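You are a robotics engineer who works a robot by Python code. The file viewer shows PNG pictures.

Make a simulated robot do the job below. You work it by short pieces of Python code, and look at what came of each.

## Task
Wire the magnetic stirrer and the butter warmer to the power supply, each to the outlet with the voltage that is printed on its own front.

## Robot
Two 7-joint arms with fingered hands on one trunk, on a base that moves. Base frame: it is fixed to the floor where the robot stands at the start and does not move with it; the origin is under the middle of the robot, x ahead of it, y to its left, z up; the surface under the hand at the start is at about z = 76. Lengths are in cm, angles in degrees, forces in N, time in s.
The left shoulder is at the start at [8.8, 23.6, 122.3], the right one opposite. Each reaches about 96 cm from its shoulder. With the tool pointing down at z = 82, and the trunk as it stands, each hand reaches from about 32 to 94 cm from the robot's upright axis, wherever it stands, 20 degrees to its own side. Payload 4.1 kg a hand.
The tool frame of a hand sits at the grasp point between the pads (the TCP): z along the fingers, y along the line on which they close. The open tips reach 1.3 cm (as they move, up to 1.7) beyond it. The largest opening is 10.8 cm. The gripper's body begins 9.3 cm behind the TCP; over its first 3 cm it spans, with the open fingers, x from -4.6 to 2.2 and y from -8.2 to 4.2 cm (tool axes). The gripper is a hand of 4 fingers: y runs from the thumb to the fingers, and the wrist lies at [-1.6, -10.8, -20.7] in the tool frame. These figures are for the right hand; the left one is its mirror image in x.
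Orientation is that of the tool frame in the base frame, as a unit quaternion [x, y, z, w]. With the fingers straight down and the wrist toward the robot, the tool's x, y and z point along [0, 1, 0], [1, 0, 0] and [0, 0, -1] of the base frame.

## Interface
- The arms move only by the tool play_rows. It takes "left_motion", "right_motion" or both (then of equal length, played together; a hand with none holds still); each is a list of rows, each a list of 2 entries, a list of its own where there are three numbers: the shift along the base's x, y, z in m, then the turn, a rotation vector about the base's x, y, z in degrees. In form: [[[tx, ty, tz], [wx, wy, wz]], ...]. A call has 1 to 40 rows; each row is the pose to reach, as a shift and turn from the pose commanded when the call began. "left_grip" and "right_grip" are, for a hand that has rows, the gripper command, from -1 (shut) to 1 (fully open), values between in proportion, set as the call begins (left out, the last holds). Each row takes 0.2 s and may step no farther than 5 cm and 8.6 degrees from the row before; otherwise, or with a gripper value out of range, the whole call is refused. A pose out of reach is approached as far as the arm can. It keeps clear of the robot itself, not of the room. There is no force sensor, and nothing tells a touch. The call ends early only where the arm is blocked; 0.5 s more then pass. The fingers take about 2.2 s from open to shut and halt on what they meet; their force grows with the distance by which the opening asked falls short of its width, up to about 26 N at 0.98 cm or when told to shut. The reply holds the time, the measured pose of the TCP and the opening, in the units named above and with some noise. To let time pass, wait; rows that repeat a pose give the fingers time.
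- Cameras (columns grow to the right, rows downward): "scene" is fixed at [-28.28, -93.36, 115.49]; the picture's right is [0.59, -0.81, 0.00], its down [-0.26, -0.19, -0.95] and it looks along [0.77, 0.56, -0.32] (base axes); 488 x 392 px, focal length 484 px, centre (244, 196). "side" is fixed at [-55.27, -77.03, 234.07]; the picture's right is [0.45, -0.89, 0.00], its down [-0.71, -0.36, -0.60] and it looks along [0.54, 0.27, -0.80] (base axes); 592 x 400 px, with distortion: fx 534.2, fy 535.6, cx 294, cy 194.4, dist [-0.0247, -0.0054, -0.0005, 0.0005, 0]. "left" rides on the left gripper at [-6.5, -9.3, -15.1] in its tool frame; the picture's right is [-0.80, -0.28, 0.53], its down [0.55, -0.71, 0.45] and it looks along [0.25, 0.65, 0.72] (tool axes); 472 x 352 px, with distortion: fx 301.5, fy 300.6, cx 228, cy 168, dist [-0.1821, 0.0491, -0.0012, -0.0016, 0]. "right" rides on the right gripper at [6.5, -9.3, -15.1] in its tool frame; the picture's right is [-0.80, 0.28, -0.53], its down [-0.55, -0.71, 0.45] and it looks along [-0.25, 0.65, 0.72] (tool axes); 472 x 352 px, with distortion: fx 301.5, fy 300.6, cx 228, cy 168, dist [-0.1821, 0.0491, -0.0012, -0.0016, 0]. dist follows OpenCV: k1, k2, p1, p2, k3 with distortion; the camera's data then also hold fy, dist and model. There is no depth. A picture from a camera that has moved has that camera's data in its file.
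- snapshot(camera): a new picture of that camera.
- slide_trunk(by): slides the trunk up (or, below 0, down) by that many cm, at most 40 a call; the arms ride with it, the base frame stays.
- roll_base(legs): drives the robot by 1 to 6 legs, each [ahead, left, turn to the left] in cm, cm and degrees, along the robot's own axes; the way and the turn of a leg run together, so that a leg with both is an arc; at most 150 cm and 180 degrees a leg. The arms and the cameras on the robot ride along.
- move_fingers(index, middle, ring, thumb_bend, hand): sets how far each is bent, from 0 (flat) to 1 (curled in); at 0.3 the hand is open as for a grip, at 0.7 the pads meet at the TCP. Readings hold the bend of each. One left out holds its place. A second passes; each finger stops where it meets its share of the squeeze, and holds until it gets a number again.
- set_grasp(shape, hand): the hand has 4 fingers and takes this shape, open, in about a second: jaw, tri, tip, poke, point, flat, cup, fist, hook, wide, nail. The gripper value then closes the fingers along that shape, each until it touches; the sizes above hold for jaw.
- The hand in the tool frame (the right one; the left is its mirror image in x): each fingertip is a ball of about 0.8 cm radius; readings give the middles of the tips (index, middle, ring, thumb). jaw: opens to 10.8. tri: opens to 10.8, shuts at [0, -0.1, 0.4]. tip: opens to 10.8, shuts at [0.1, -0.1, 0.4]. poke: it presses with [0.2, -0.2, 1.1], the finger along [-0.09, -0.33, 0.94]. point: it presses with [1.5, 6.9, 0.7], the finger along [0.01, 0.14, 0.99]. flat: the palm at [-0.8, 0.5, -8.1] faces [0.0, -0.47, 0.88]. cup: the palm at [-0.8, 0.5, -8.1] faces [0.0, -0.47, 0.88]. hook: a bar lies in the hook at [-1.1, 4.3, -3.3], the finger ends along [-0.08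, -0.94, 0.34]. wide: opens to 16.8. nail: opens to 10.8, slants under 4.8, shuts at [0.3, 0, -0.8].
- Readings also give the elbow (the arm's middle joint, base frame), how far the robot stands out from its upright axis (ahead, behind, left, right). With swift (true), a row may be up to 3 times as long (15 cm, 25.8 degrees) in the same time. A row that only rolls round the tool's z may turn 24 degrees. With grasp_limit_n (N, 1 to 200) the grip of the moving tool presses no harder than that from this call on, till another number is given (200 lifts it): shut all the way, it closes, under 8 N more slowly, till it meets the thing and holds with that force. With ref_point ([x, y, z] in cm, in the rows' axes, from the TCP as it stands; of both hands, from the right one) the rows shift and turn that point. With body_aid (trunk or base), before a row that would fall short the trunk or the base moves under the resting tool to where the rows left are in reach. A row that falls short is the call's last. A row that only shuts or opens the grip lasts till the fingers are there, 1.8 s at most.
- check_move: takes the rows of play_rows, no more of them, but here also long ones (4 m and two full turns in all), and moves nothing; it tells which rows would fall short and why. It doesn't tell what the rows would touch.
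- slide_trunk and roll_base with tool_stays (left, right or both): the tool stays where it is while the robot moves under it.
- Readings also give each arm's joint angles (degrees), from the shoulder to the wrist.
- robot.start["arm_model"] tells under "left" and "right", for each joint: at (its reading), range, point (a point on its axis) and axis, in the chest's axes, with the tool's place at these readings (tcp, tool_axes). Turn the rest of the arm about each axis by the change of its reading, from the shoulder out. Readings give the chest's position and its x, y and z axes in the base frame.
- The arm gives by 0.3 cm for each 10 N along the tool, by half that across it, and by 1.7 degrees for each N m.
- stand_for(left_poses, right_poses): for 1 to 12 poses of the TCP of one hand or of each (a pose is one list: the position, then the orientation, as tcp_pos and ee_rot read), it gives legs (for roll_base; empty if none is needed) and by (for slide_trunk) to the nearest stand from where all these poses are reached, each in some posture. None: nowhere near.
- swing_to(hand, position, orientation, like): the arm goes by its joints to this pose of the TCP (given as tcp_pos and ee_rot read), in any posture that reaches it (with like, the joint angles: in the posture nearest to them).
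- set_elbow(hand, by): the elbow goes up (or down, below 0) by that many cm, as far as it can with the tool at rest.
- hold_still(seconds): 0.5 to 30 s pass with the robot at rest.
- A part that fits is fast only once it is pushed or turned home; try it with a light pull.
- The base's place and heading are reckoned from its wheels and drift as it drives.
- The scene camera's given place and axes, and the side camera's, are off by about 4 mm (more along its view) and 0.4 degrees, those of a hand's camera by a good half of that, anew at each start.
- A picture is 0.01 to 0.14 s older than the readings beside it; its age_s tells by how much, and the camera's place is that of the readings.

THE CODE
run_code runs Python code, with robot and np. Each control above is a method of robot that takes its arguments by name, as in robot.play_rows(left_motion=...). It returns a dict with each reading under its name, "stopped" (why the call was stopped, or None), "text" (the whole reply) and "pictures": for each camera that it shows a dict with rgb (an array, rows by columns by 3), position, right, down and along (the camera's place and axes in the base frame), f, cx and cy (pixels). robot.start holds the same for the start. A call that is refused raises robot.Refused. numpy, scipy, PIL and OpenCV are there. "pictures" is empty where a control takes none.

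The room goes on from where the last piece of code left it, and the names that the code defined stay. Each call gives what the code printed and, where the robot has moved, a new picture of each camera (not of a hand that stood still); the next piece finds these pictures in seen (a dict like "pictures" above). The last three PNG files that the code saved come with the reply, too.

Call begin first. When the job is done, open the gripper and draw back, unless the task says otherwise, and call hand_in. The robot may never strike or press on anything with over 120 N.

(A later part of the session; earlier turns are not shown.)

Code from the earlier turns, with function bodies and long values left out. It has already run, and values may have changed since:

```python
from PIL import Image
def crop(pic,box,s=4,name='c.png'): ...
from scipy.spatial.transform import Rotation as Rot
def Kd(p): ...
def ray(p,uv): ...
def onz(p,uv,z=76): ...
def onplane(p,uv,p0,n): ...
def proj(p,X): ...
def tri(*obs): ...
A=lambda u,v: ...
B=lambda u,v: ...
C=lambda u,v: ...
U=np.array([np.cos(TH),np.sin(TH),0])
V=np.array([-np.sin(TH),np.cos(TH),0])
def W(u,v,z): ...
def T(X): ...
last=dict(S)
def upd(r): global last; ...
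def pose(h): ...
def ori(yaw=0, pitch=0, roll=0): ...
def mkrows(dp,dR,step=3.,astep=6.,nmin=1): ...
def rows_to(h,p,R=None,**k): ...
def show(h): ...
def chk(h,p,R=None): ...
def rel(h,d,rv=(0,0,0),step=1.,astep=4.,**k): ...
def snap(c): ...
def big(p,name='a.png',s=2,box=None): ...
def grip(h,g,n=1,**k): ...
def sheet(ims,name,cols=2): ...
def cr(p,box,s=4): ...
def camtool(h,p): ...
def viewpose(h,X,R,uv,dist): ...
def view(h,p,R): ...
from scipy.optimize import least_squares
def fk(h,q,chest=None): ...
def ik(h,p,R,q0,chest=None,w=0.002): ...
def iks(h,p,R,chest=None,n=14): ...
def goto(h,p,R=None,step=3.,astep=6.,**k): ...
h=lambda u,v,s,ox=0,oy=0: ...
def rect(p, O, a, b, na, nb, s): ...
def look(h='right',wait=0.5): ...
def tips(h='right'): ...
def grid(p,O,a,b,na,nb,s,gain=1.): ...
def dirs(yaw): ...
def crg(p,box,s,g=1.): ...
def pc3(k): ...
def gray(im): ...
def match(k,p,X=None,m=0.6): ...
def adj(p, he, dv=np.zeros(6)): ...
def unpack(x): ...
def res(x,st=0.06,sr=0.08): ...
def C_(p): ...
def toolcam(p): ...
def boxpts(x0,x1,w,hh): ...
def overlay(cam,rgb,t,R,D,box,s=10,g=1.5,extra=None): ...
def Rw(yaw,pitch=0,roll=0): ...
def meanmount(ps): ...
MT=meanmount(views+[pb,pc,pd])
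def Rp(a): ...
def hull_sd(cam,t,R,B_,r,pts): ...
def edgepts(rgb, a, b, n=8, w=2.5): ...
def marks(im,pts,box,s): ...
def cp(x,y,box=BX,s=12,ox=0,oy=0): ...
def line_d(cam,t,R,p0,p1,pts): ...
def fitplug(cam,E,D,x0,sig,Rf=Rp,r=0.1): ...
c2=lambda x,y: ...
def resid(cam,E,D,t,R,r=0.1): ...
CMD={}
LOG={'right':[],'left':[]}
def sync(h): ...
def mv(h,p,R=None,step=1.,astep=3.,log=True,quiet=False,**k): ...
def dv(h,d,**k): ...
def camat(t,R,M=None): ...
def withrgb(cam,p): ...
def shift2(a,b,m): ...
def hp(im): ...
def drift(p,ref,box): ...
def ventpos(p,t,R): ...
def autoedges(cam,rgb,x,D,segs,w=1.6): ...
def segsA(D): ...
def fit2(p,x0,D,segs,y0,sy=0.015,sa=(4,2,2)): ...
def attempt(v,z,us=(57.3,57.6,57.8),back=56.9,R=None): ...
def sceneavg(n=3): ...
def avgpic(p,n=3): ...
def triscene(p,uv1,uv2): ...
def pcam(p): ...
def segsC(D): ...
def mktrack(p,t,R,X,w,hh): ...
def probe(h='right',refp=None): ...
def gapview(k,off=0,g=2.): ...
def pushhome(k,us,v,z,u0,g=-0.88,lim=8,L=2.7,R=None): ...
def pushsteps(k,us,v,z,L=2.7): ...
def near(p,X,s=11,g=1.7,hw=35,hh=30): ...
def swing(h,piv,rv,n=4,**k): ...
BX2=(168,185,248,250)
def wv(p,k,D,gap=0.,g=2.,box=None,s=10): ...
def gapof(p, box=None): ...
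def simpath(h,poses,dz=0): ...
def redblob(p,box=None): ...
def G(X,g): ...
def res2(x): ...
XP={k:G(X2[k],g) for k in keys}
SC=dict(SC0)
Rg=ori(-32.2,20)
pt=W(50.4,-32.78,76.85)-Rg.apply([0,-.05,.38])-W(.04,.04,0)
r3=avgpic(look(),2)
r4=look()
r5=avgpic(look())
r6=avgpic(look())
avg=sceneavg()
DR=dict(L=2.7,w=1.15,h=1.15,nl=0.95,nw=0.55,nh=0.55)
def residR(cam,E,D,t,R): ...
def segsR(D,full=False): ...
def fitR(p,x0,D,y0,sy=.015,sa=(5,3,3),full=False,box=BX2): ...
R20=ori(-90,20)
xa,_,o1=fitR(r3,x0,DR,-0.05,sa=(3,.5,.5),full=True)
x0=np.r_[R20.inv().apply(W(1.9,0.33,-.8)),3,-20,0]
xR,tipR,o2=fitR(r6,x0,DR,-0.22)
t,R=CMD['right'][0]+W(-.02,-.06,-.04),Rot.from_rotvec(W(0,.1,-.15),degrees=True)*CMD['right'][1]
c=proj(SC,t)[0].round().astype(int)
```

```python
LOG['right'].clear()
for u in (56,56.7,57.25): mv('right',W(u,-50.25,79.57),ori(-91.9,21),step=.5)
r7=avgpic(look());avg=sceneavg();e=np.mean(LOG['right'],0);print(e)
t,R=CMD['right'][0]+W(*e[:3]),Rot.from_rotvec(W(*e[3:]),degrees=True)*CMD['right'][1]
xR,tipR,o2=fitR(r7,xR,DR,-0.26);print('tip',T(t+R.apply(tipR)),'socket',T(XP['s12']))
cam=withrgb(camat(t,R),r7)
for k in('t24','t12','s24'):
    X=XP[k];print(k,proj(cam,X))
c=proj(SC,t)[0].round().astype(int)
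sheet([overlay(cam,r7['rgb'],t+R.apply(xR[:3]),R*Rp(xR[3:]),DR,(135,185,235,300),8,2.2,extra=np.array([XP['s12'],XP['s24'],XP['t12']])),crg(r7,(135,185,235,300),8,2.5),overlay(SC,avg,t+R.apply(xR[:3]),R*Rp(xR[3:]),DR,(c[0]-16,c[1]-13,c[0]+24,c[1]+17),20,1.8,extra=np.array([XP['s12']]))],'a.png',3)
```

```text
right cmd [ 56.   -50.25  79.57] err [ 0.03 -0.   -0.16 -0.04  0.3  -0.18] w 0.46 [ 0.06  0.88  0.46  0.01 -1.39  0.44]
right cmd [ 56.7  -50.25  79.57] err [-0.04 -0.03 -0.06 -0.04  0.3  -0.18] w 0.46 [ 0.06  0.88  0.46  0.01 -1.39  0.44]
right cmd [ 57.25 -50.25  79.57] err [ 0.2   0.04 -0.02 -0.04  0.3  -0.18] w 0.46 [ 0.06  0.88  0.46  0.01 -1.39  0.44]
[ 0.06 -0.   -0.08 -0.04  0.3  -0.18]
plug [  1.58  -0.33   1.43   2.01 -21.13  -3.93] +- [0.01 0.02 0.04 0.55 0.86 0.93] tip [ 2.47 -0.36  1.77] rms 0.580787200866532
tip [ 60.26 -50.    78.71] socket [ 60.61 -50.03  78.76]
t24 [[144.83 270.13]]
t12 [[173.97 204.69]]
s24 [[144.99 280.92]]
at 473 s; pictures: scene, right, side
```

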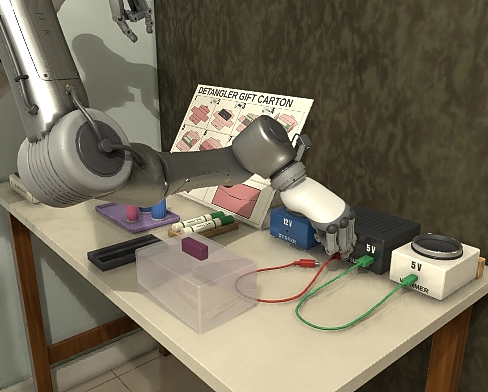

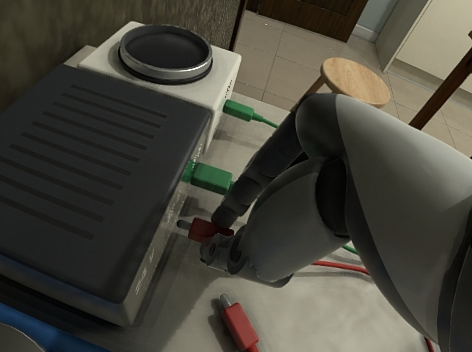

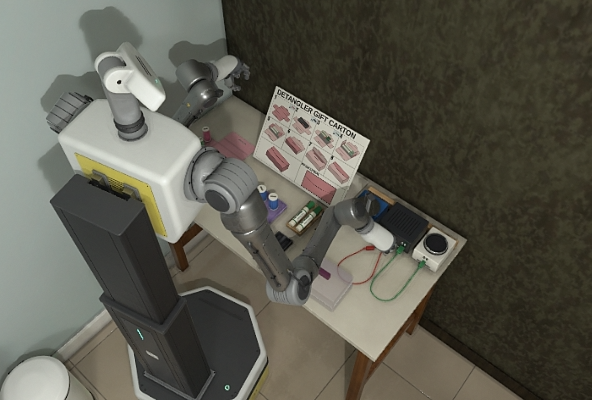

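```python
seq=[r7]
for u in (57.55,57.8,58.05,58.3):
    mv('right',W(u,-50.27,79.61),step=.2,log=False);seq.append(look());print('    lean',last['chest axes'][0][2])
BX3=(158,195,243,255)
sheet([crg(p,BX3,7,2.5) for p in seq],'a.png',3)
```

```text
right cmd [ 57.55 -50.27  79.61] err [-0.   -0.01  0.08 -0.04  0.3  -0.18] w 0.46 [ 0.07  0.78  0.34 -0.04 -1.52  0.43]
    lean -0.0026
right cmd [ 57.8  -50.27  79.61] err [ 0.2   0.03  0.07 -0.04  0.3  -0.18] w 0.5 [ 0.11  0.8   0.41 -0.04 -1.52  0.43]
    lean -0.0024
right cmd [ 58.05 -50.27  79.61] err [ 0.11  0.12  0.01 -0.04  0.3  -0.18] w 0.47 [ 0.11  0.8   0.41 -0.08 -1.42  0.42]
    lean -0.0022
right cmd [ 58.3  -50.27  79.61] err [-0.1   0.04  0.08 -0.03  0.42 -0.3 ] w 0.48 [ 0.11  0.8   0.41 -0.08 -1.42  0.42]
    lean -0.0017
at 479 s; pictures: scene, right, side, a.png
```

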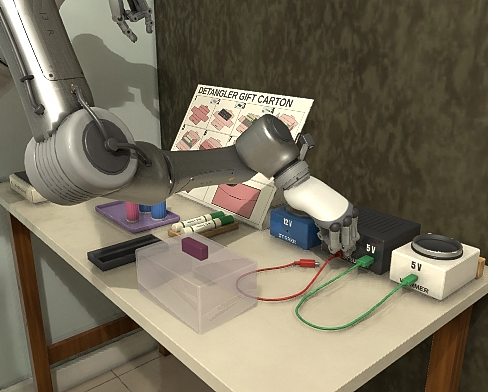

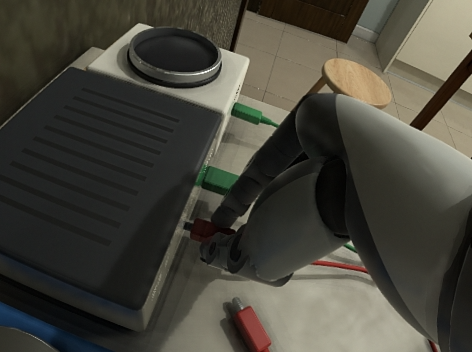

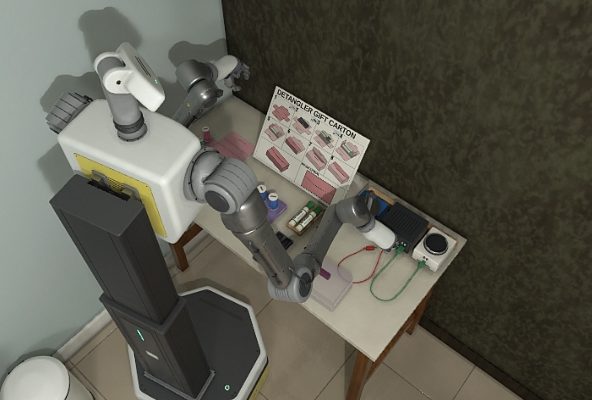

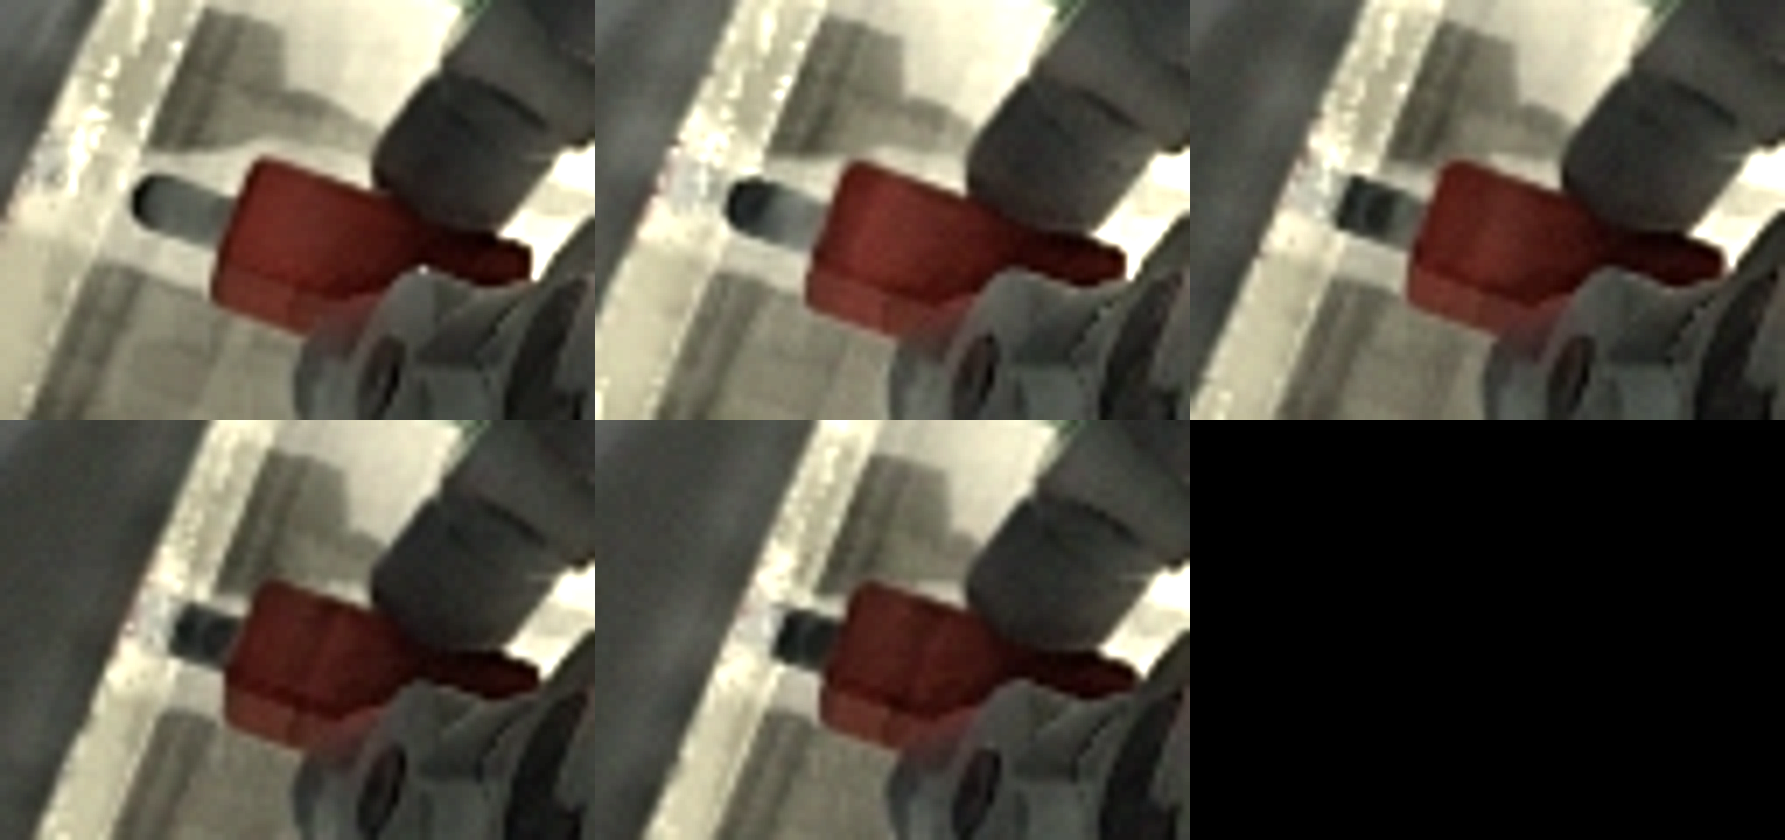

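```python
grip('right',-1,n=4,grasp_limit_n=24);seq=[look()]
for u in (58.5,58.7,58.9):
    mv('right',W(u,-50.27,79.58),step=.2,log=False);seq.append(look());print('    lean',last['chest axes'][0][2])
sheet([crg(p,BX3,9,2.5) for p in seq],'a.png',2)
```

```text
right w 0.38 [[0.19, 0.84, 0.43], [-0.97, -0.14, -6.34], [-2.7, -0.44, -7.13], [0.06, -1.23, 0.24]] [0.69, 1.0, 1.0, 0.67]
right cmd [ 58.5  -50.27  79.58] err [-0.28 -0.02  0.03 -0.15  0.29 -0.2 ] w 0.37 [ 0.19  0.84  0.43  0.06 -1.23  0.24]
    lean -0.0015
right cmd [ 58.7  -50.27  79.58] err [-0.31  0.02  0.01 -0.06  0.55 -0.17] w 0.35 [ 0.12  0.76  0.45  0.06 -1.23  0.24]
    lean -0.0012
right cmd [ 58.9  -50.27  79.58] err [-0.31  0.05  0.02 -0.05  0.41 -0.19] w 0.35 [ 0.12  0.76  0.45  0.06 -1.23  0.24]
    lean -0.0017
at 485 s; pictures: scene, right, side, a.png
```

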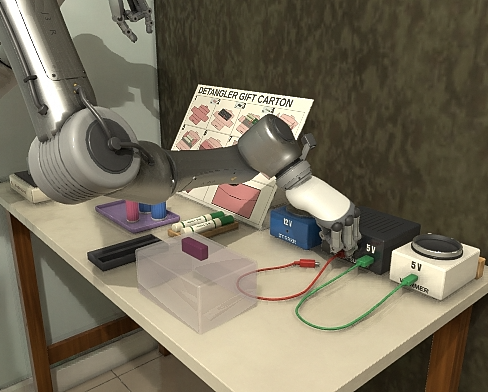

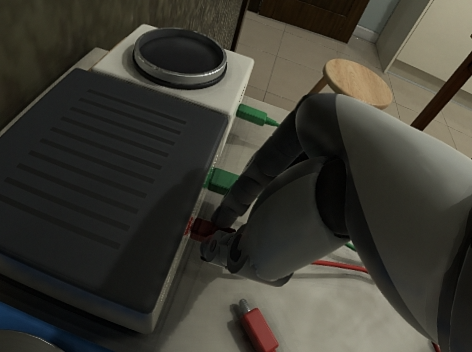

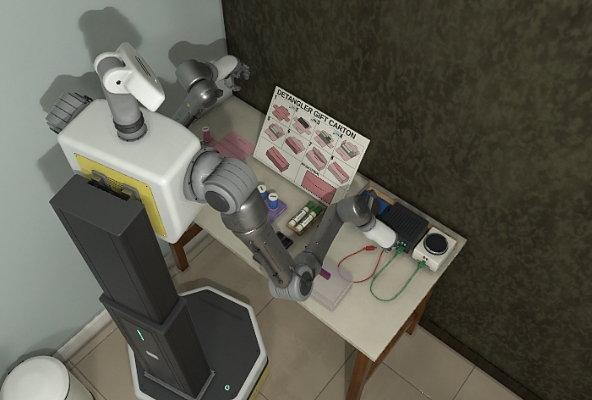

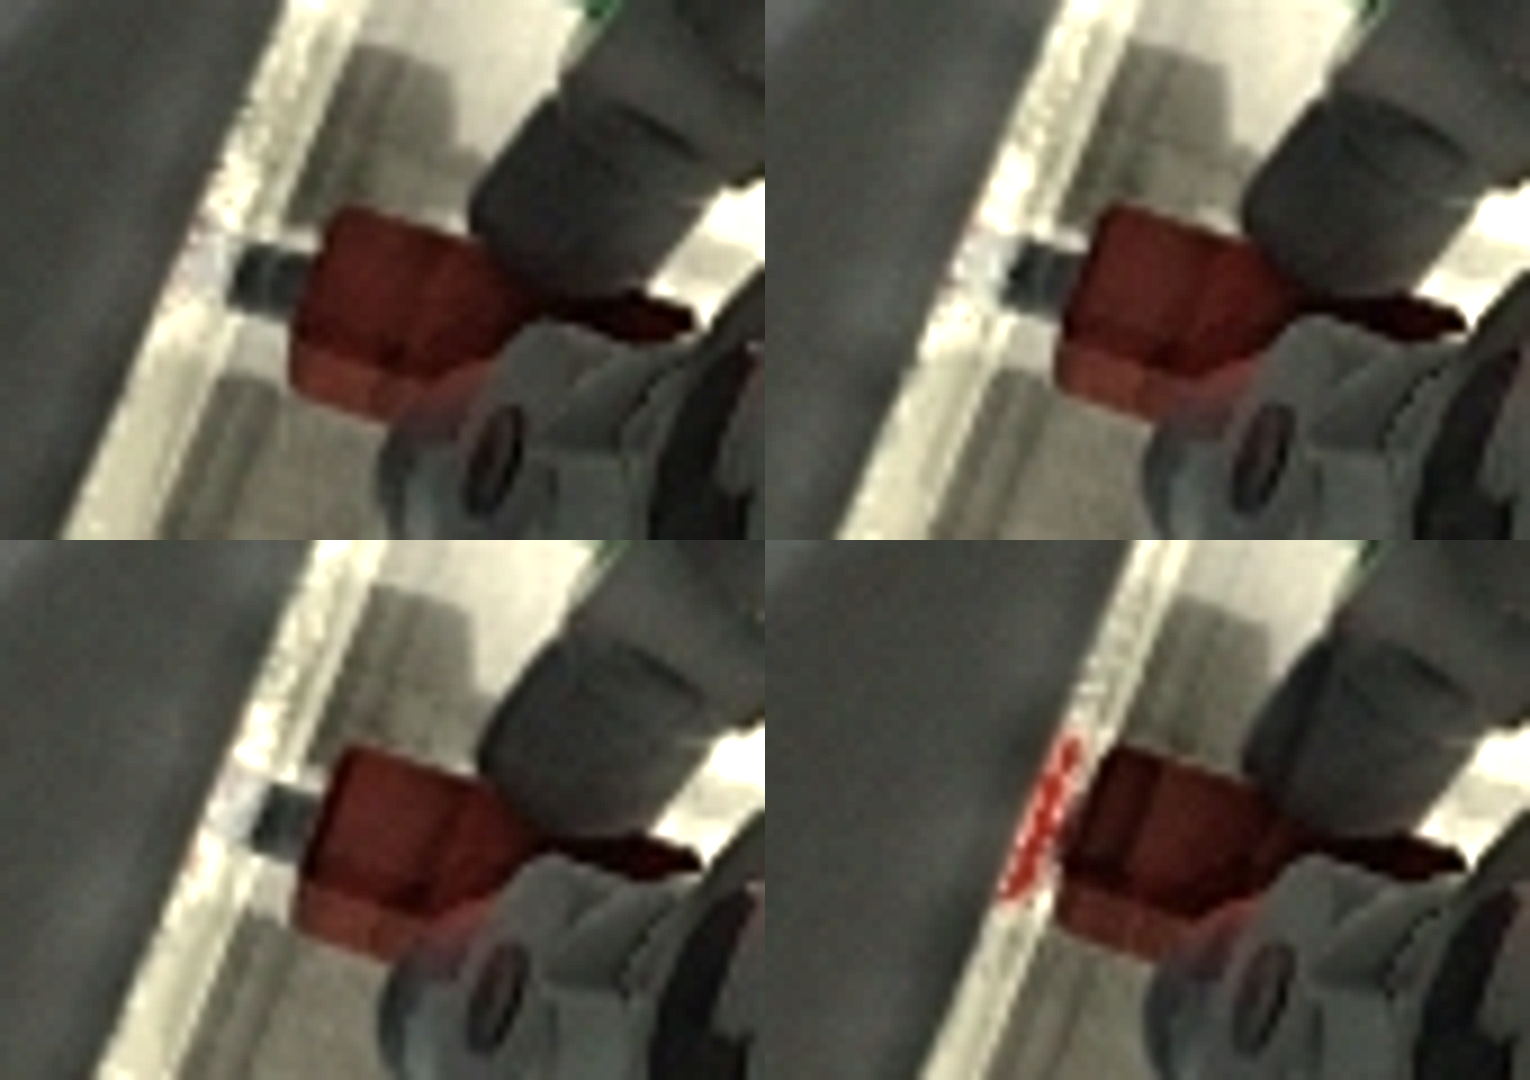

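```python
show('right')
print(T(CMD['right'][0]))
```

```text
right T [ 58.59 -50.22  79.61] base [ 45.79 -62.11  79.61] w 0.35 j [-3.2, 24.0, -4.3, 86.5, -18.4, -78.8, 121.6] elbow [ 16.98 -41.86 101.7 ] t 484.6
[ 58.9  -50.27  79.58]
at 485 s; pictures: none, as the robot has not moved
```

```python
ims,p=gapview('s12')
dv('right',(0.2,0,0))
i2,p2=gapview('s12')
sheet(ims+i2,'a.png',2)
```

```text
right cmd [ 59.1  -50.27  79.58] err [-0.32  0.02 -0.03  0.08  0.43 -0.28] w 0.35 [ 0.12  0.76  0.45  0.06 -1.23  0.24]
at 486 s; pictures: scene, side, a.png
```

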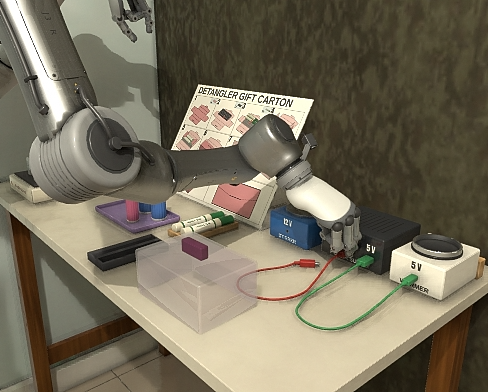

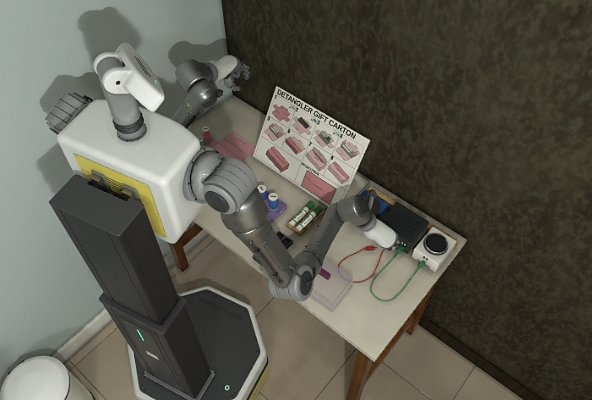

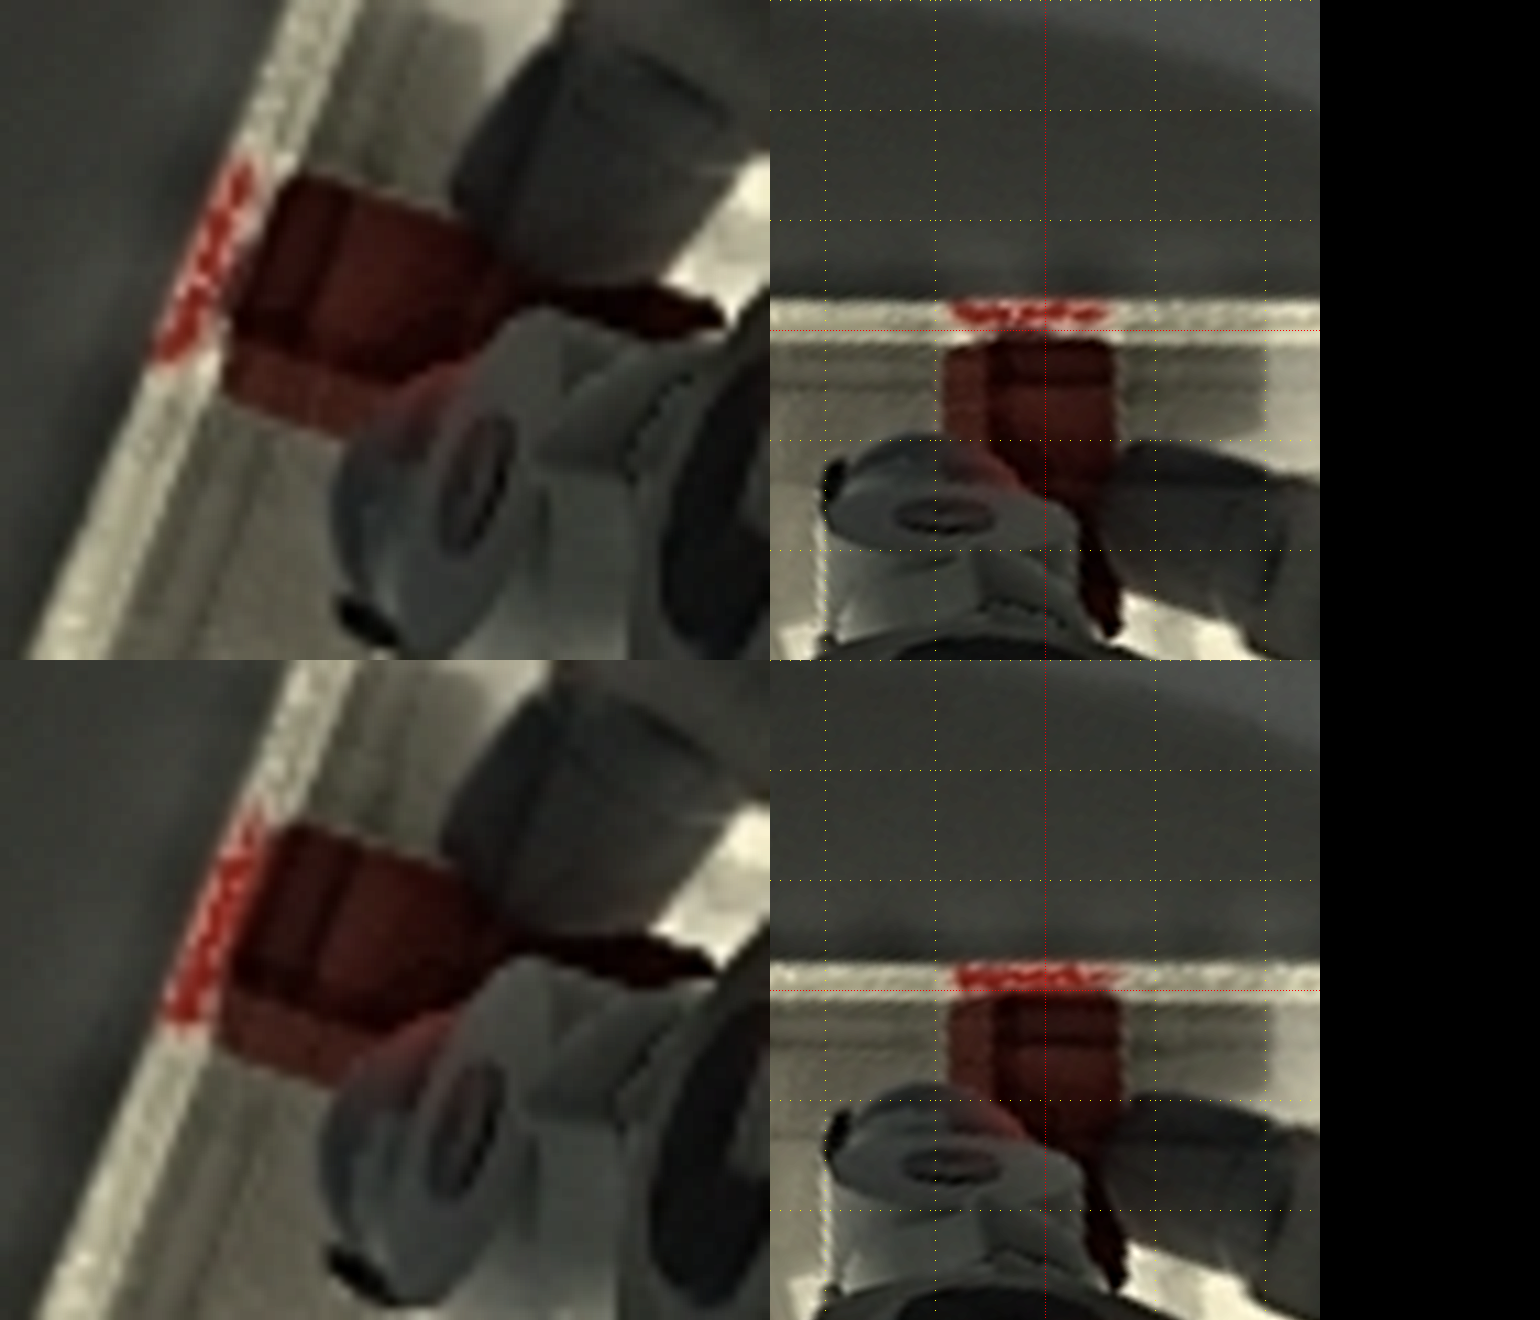

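```python
dv('right',(0.15,0,0))
i3,p3=gapview('s12')
print(T(p2['tcp'][0]),T(p3['tcp'][0]))
sheet(i2+i3,'a.png',2)
```

```text
right cmd [ 59.25 -50.27  79.58] err [-0.45  0.04 -0.05  0.08  0.43 -0.28] w 0.35 [ 0.12  0.76  0.45  0.06 -1.23  0.24]
[ 58.79 -50.24  79.55] [ 58.81 -50.23  79.52]
at 488 s; pictures: scene, side, a.png
```

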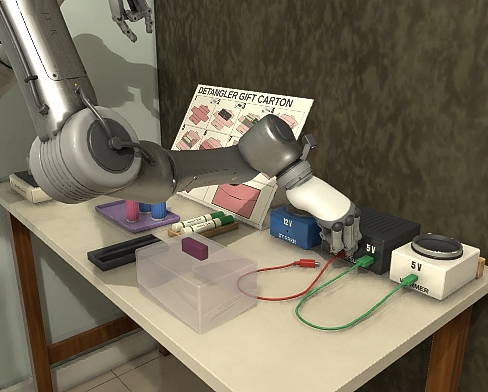

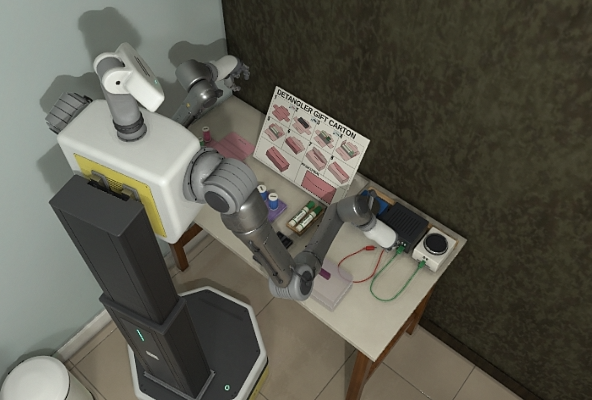

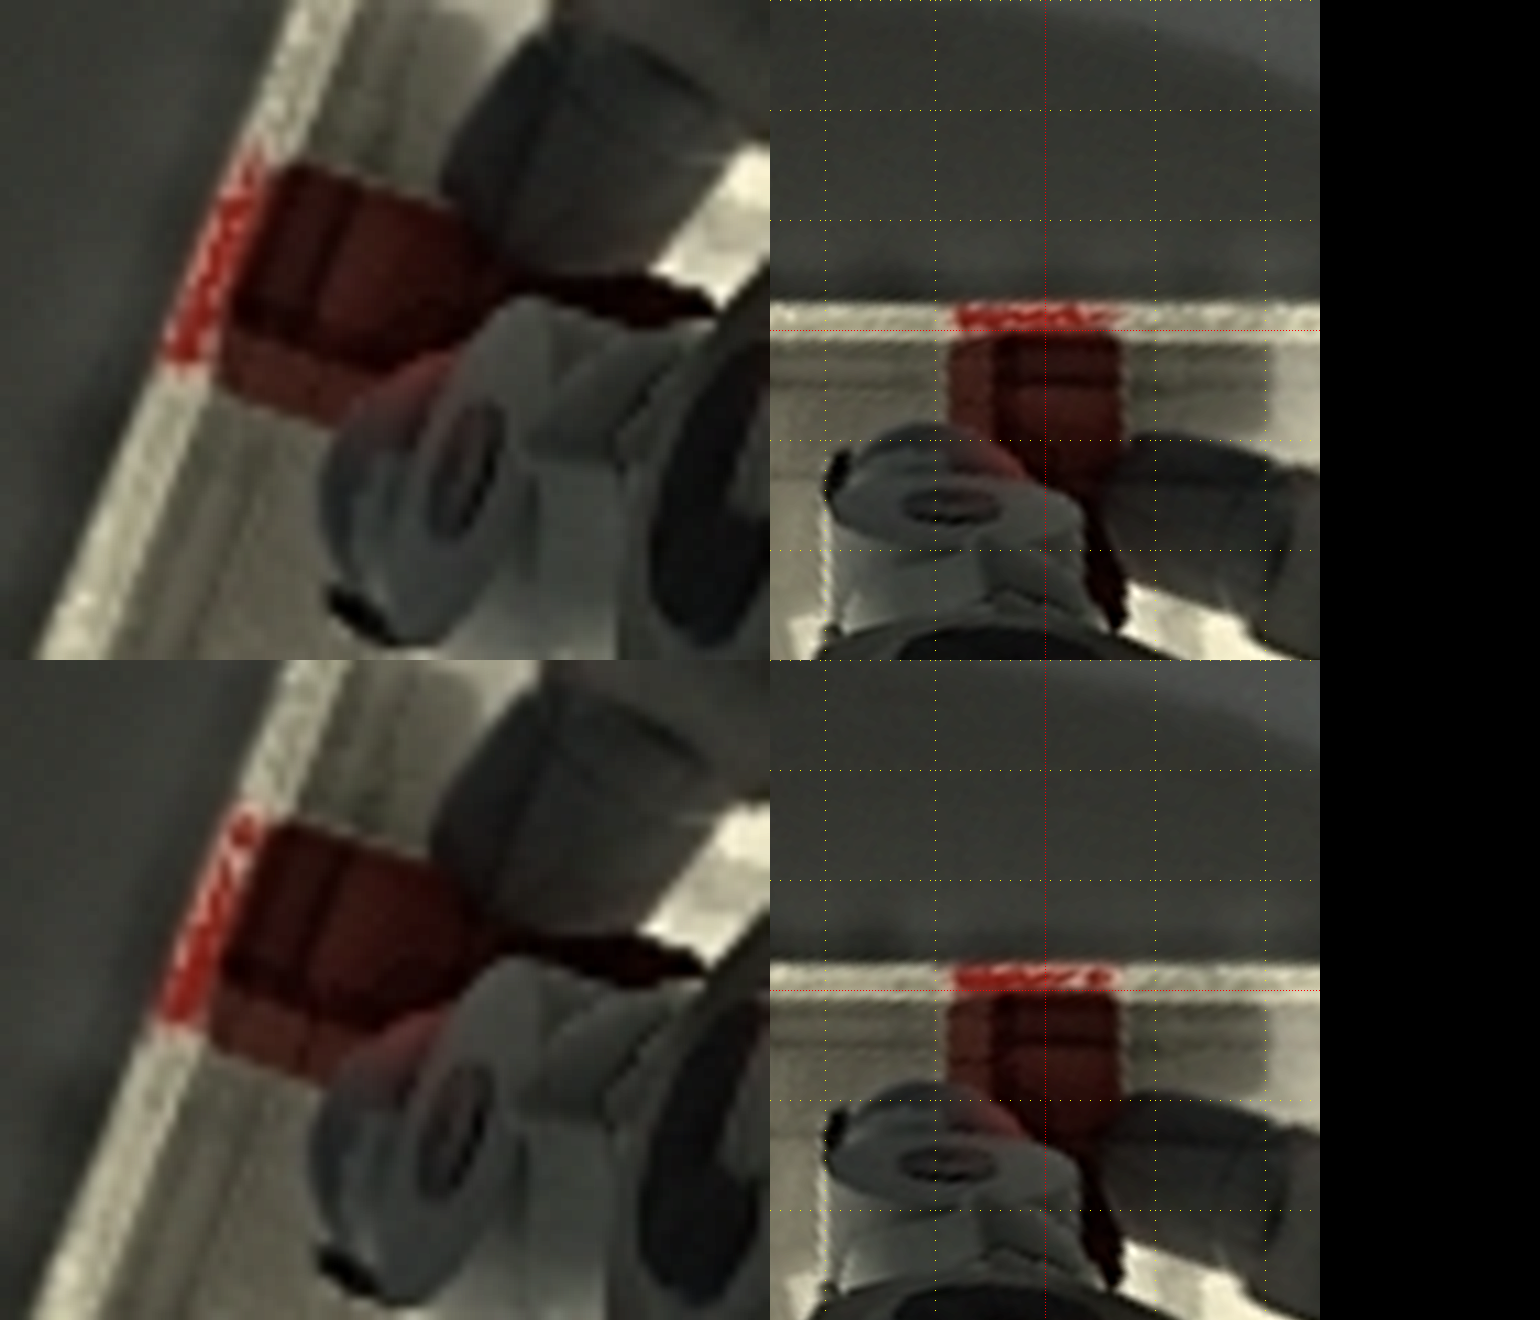

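```python
dv('right',(-0.5,0,0))
i4,p4=gapview('s12')
dv('right',(-0.2,0,0))
i5,p5=gapview('s12')
print(T(p4['tcp'][0]),T(p5['tcp'][0]))
sheet(i4+i5,'a.png',2)
```

```text
right cmd [ 58.75 -50.27  79.58] err [-0.01  0.05 -0.07 -0.03  0.42 -0.3 ] w 0.36 [ 0.12  0.76  0.45  0.06 -1.23  0.24]
right cmd [ 58.55 -50.27  79.58] err [ 0.03 -0.01 -0.07 -0.17  0.29 -0.09] w 0.36 [ 0.21  0.78  0.45  0.06 -1.23  0.24]
[ 58.74 -50.21  79.51] [ 58.57 -50.27  79.5 ]
at 490 s; pictures: scene, side, a.png
```

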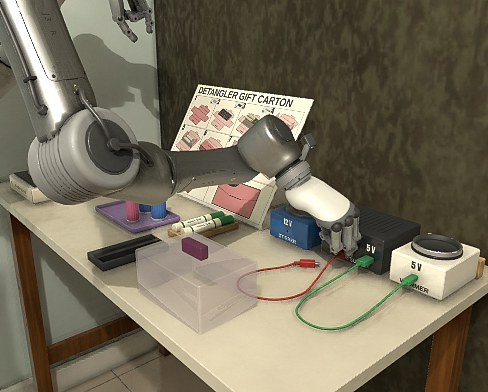

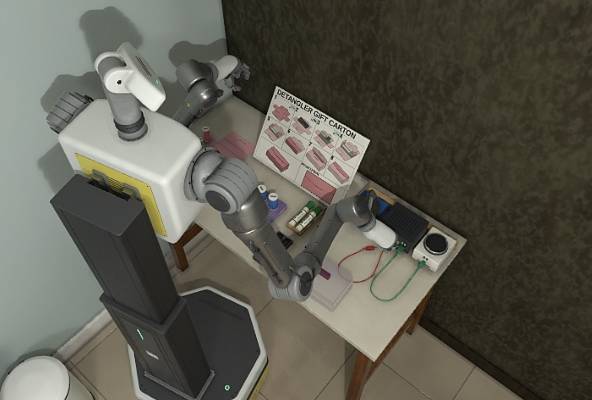

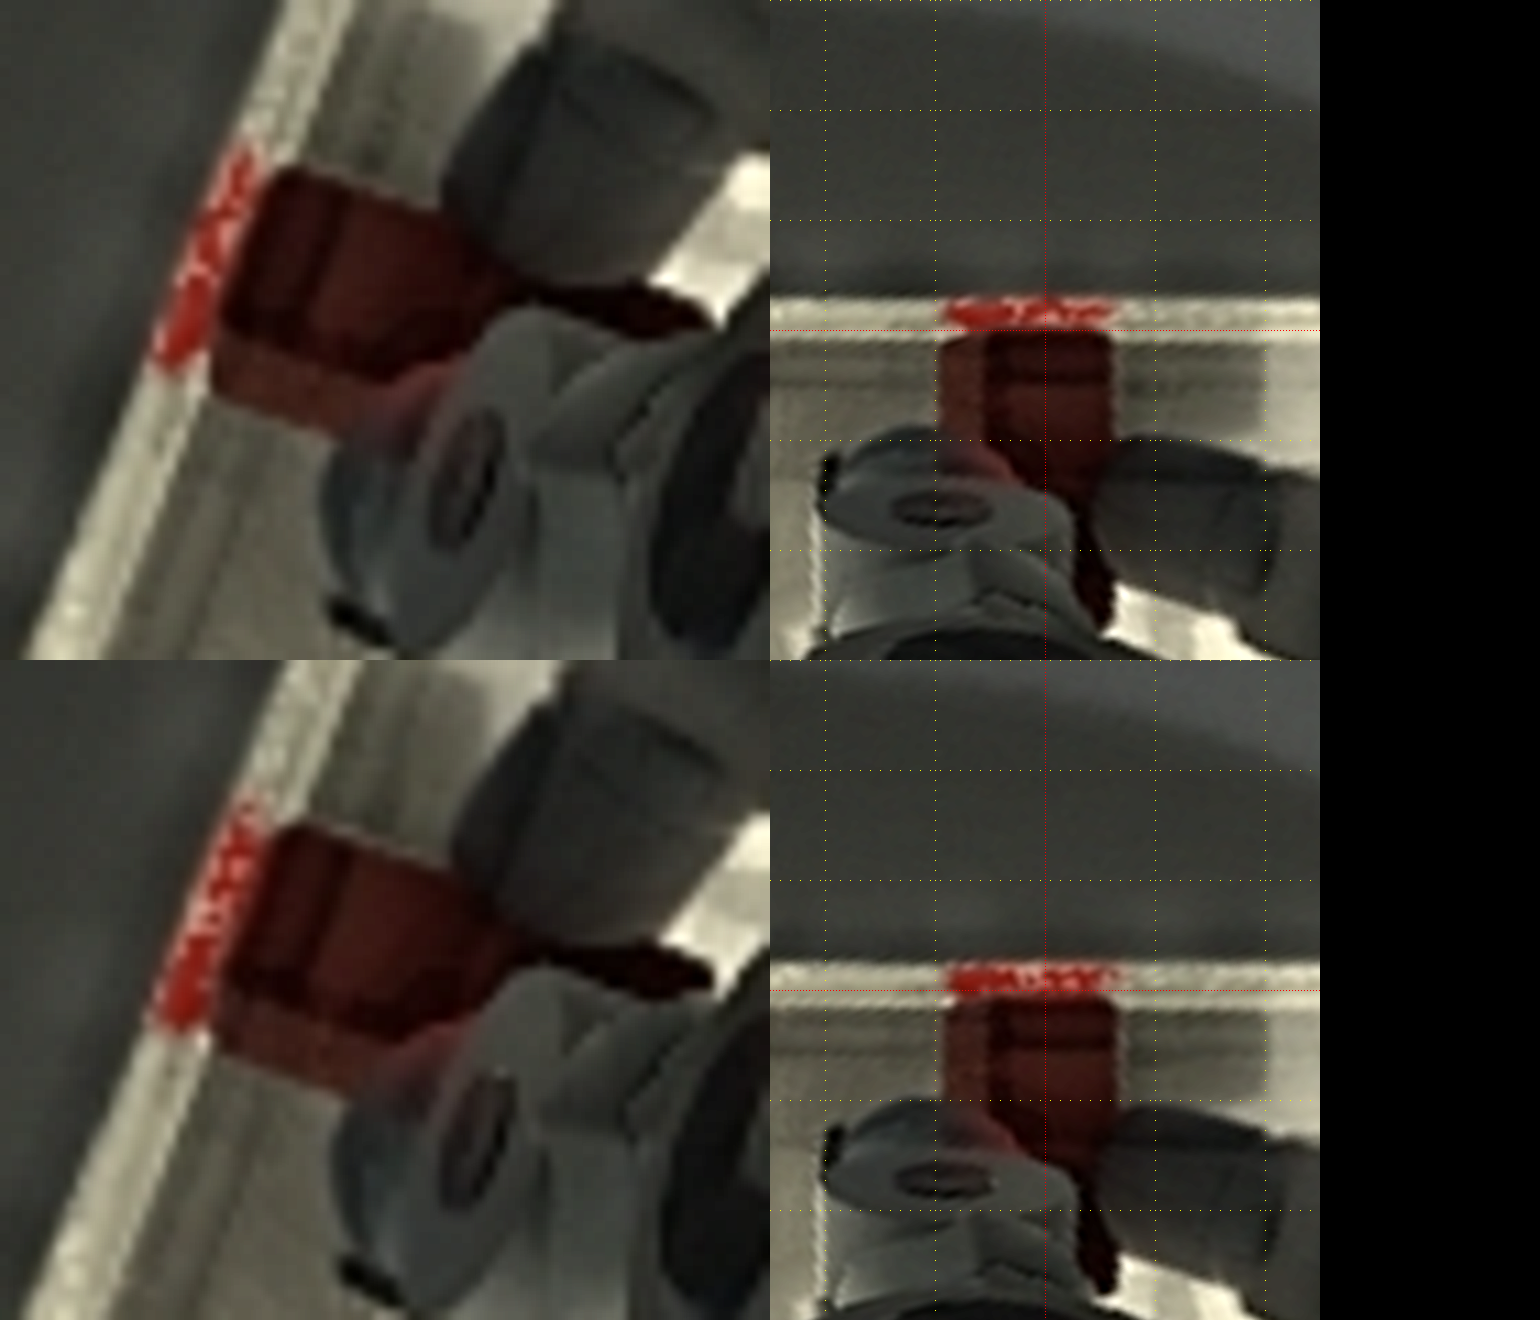

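```python
dv('right',(0.55,0,0))
dv('right',(-0.37,0.03,-0.03))
grip('right',-0.5,3,grasp_limit_n=10)
i6,p6=gapview('s12')
print(tips())
sheet(i5+i6,'a.png',2)
```

```text
right cmd [ 59.1  -50.27  79.58] err [-0.39 -0.04  0.   -0.01  0.42 -0.41] w 0.36 [ 0.05  0.78  0.35  0.06 -1.23  0.24]
right cmd [ 58.73 -50.24  79.55] err [-0.06 -0.05  0.03  0.    0.31 -0.41] w 0.38 [ 0.2   0.75  0.41  0.06 -1.23  0.24]
right w 2.85 [[-0.03, 2.2, 0.48], [-0.99, -0.42, -5.11], [-2.72, -0.75, -6.03], [-0.11, -2.18, 0.27]] [0.59, 0.93, 0.95, 0.61]
[[ 58.87 -52.34  79.08]
 [ 56.1  -49.62  83.97]
 [ 54.17 -49.21  84.22]
 [ 58.89 -47.96  79.25]]
at 494 s; pictures: scene, right, side, a.png
```

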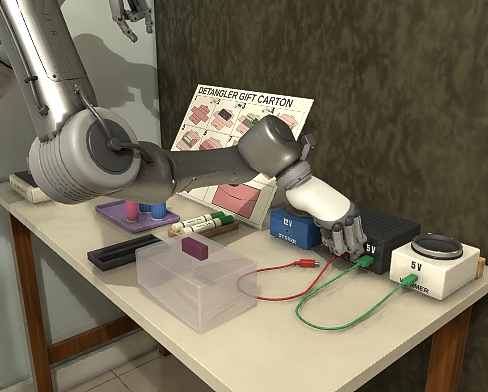

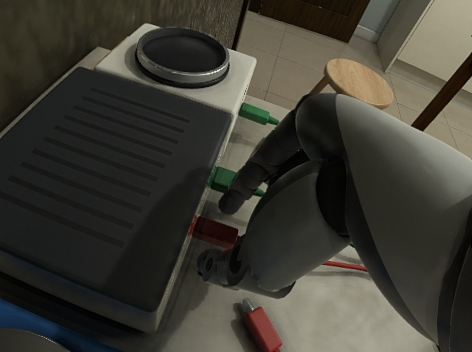

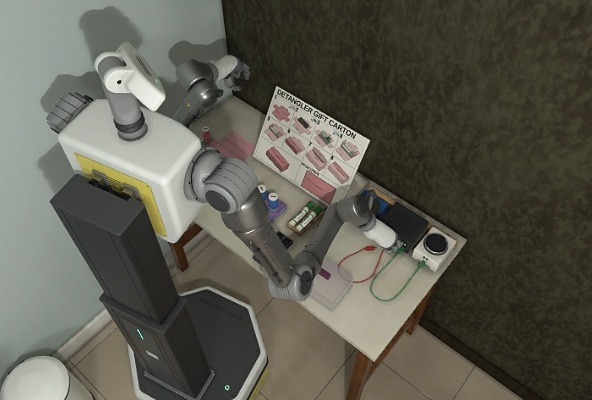

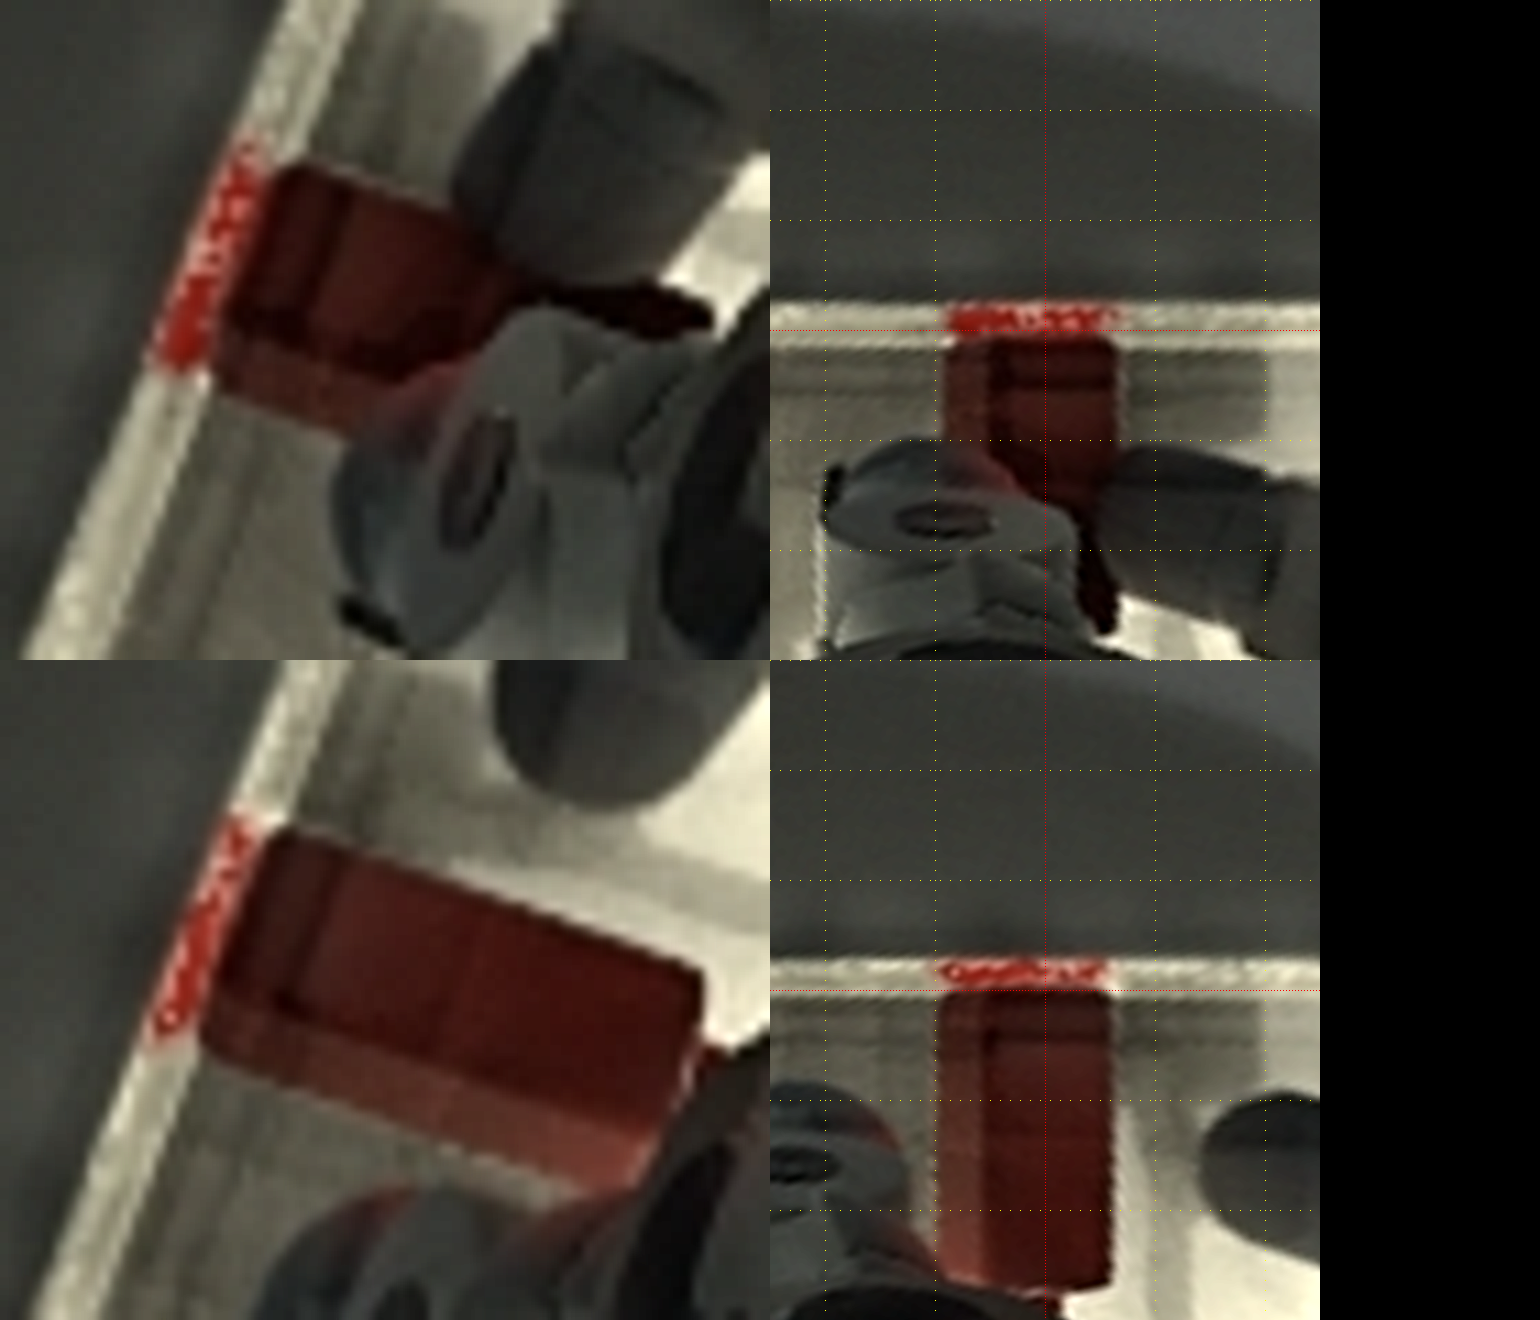

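```python
pa=p6
dv('right',(-0.8,0,1.0),step=.5)
dv('right',(-0.5,0,3.5))
pb=avgpic(look())
mv('right',W(54.5,-45.5,84),ori(-105,20))
pc=avgpic(look())
sheet([crg(pb,(0,0,472,352),2,1.3),crg(pc,(0,0,472,352),2,1.3)]+[grid(pcam(q),W(54,-44,77.2),-V,-U,6,6,60,1.3) for q in (pa,pb,pc)],'a.png',2)
```

```text
right cmd [ 57.93 -50.24  80.55] err [ 0.1   0.08 -0.09 -0.04  0.3  -0.18] w 2.85 [-0.03  2.2   0.48 -0.11 -2.18  0.27]
right cmd [ 57.43 -50.24  84.05] err [ 0.14  0.02  0.12 -0.04  0.3  -0.18] w 2.85 [-0.03  2.2   0.48 -0.11 -2.18  0.27]
right cmd [ 54.5 -45.5  84. ] err [ 0.02  0.24 -0.01  0.13 -0.18 -0.07] w 2.85 [-0.03  2.2   0.48 -0.11 -2.18  0.27]
at 499 s; pictures: scene, right, side
```

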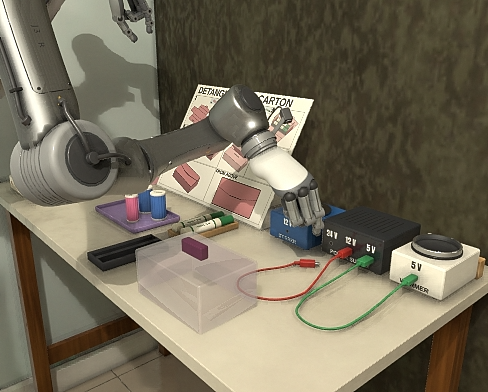

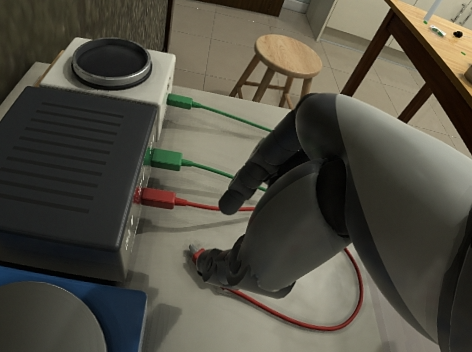

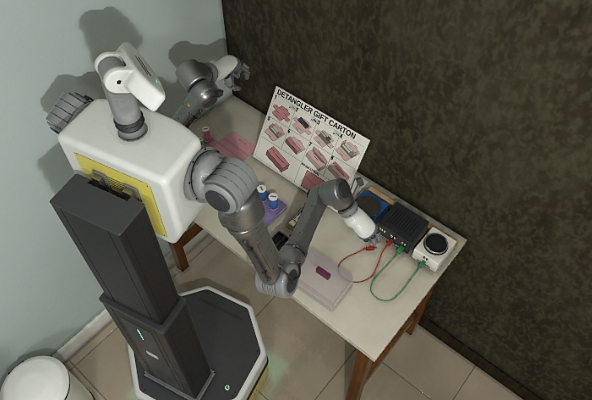

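```python
mv('right',W(50.8,-44,83),ori(-115,20))
pd=avgpic(look())
sa=sceneavg()
sheet([grid(pcam(q),W(54,-44.5,77.2),-V,-U,4,4,80,1.3) for q in (pa,pb,pd)]+[crg({'rgb':sa},(280,235,360,315),8,1.1)],'a.png',2)
```

```text
right cmd [ 50.8 -44.   83. ] err [ 0.21  0.06  0.    0.29 -0.26 -0.13] w 2.85 [-0.03  2.2   0.48 -0.11 -2.18  0.27]
at 500 s; pictures: scene, right, side, a.png
```

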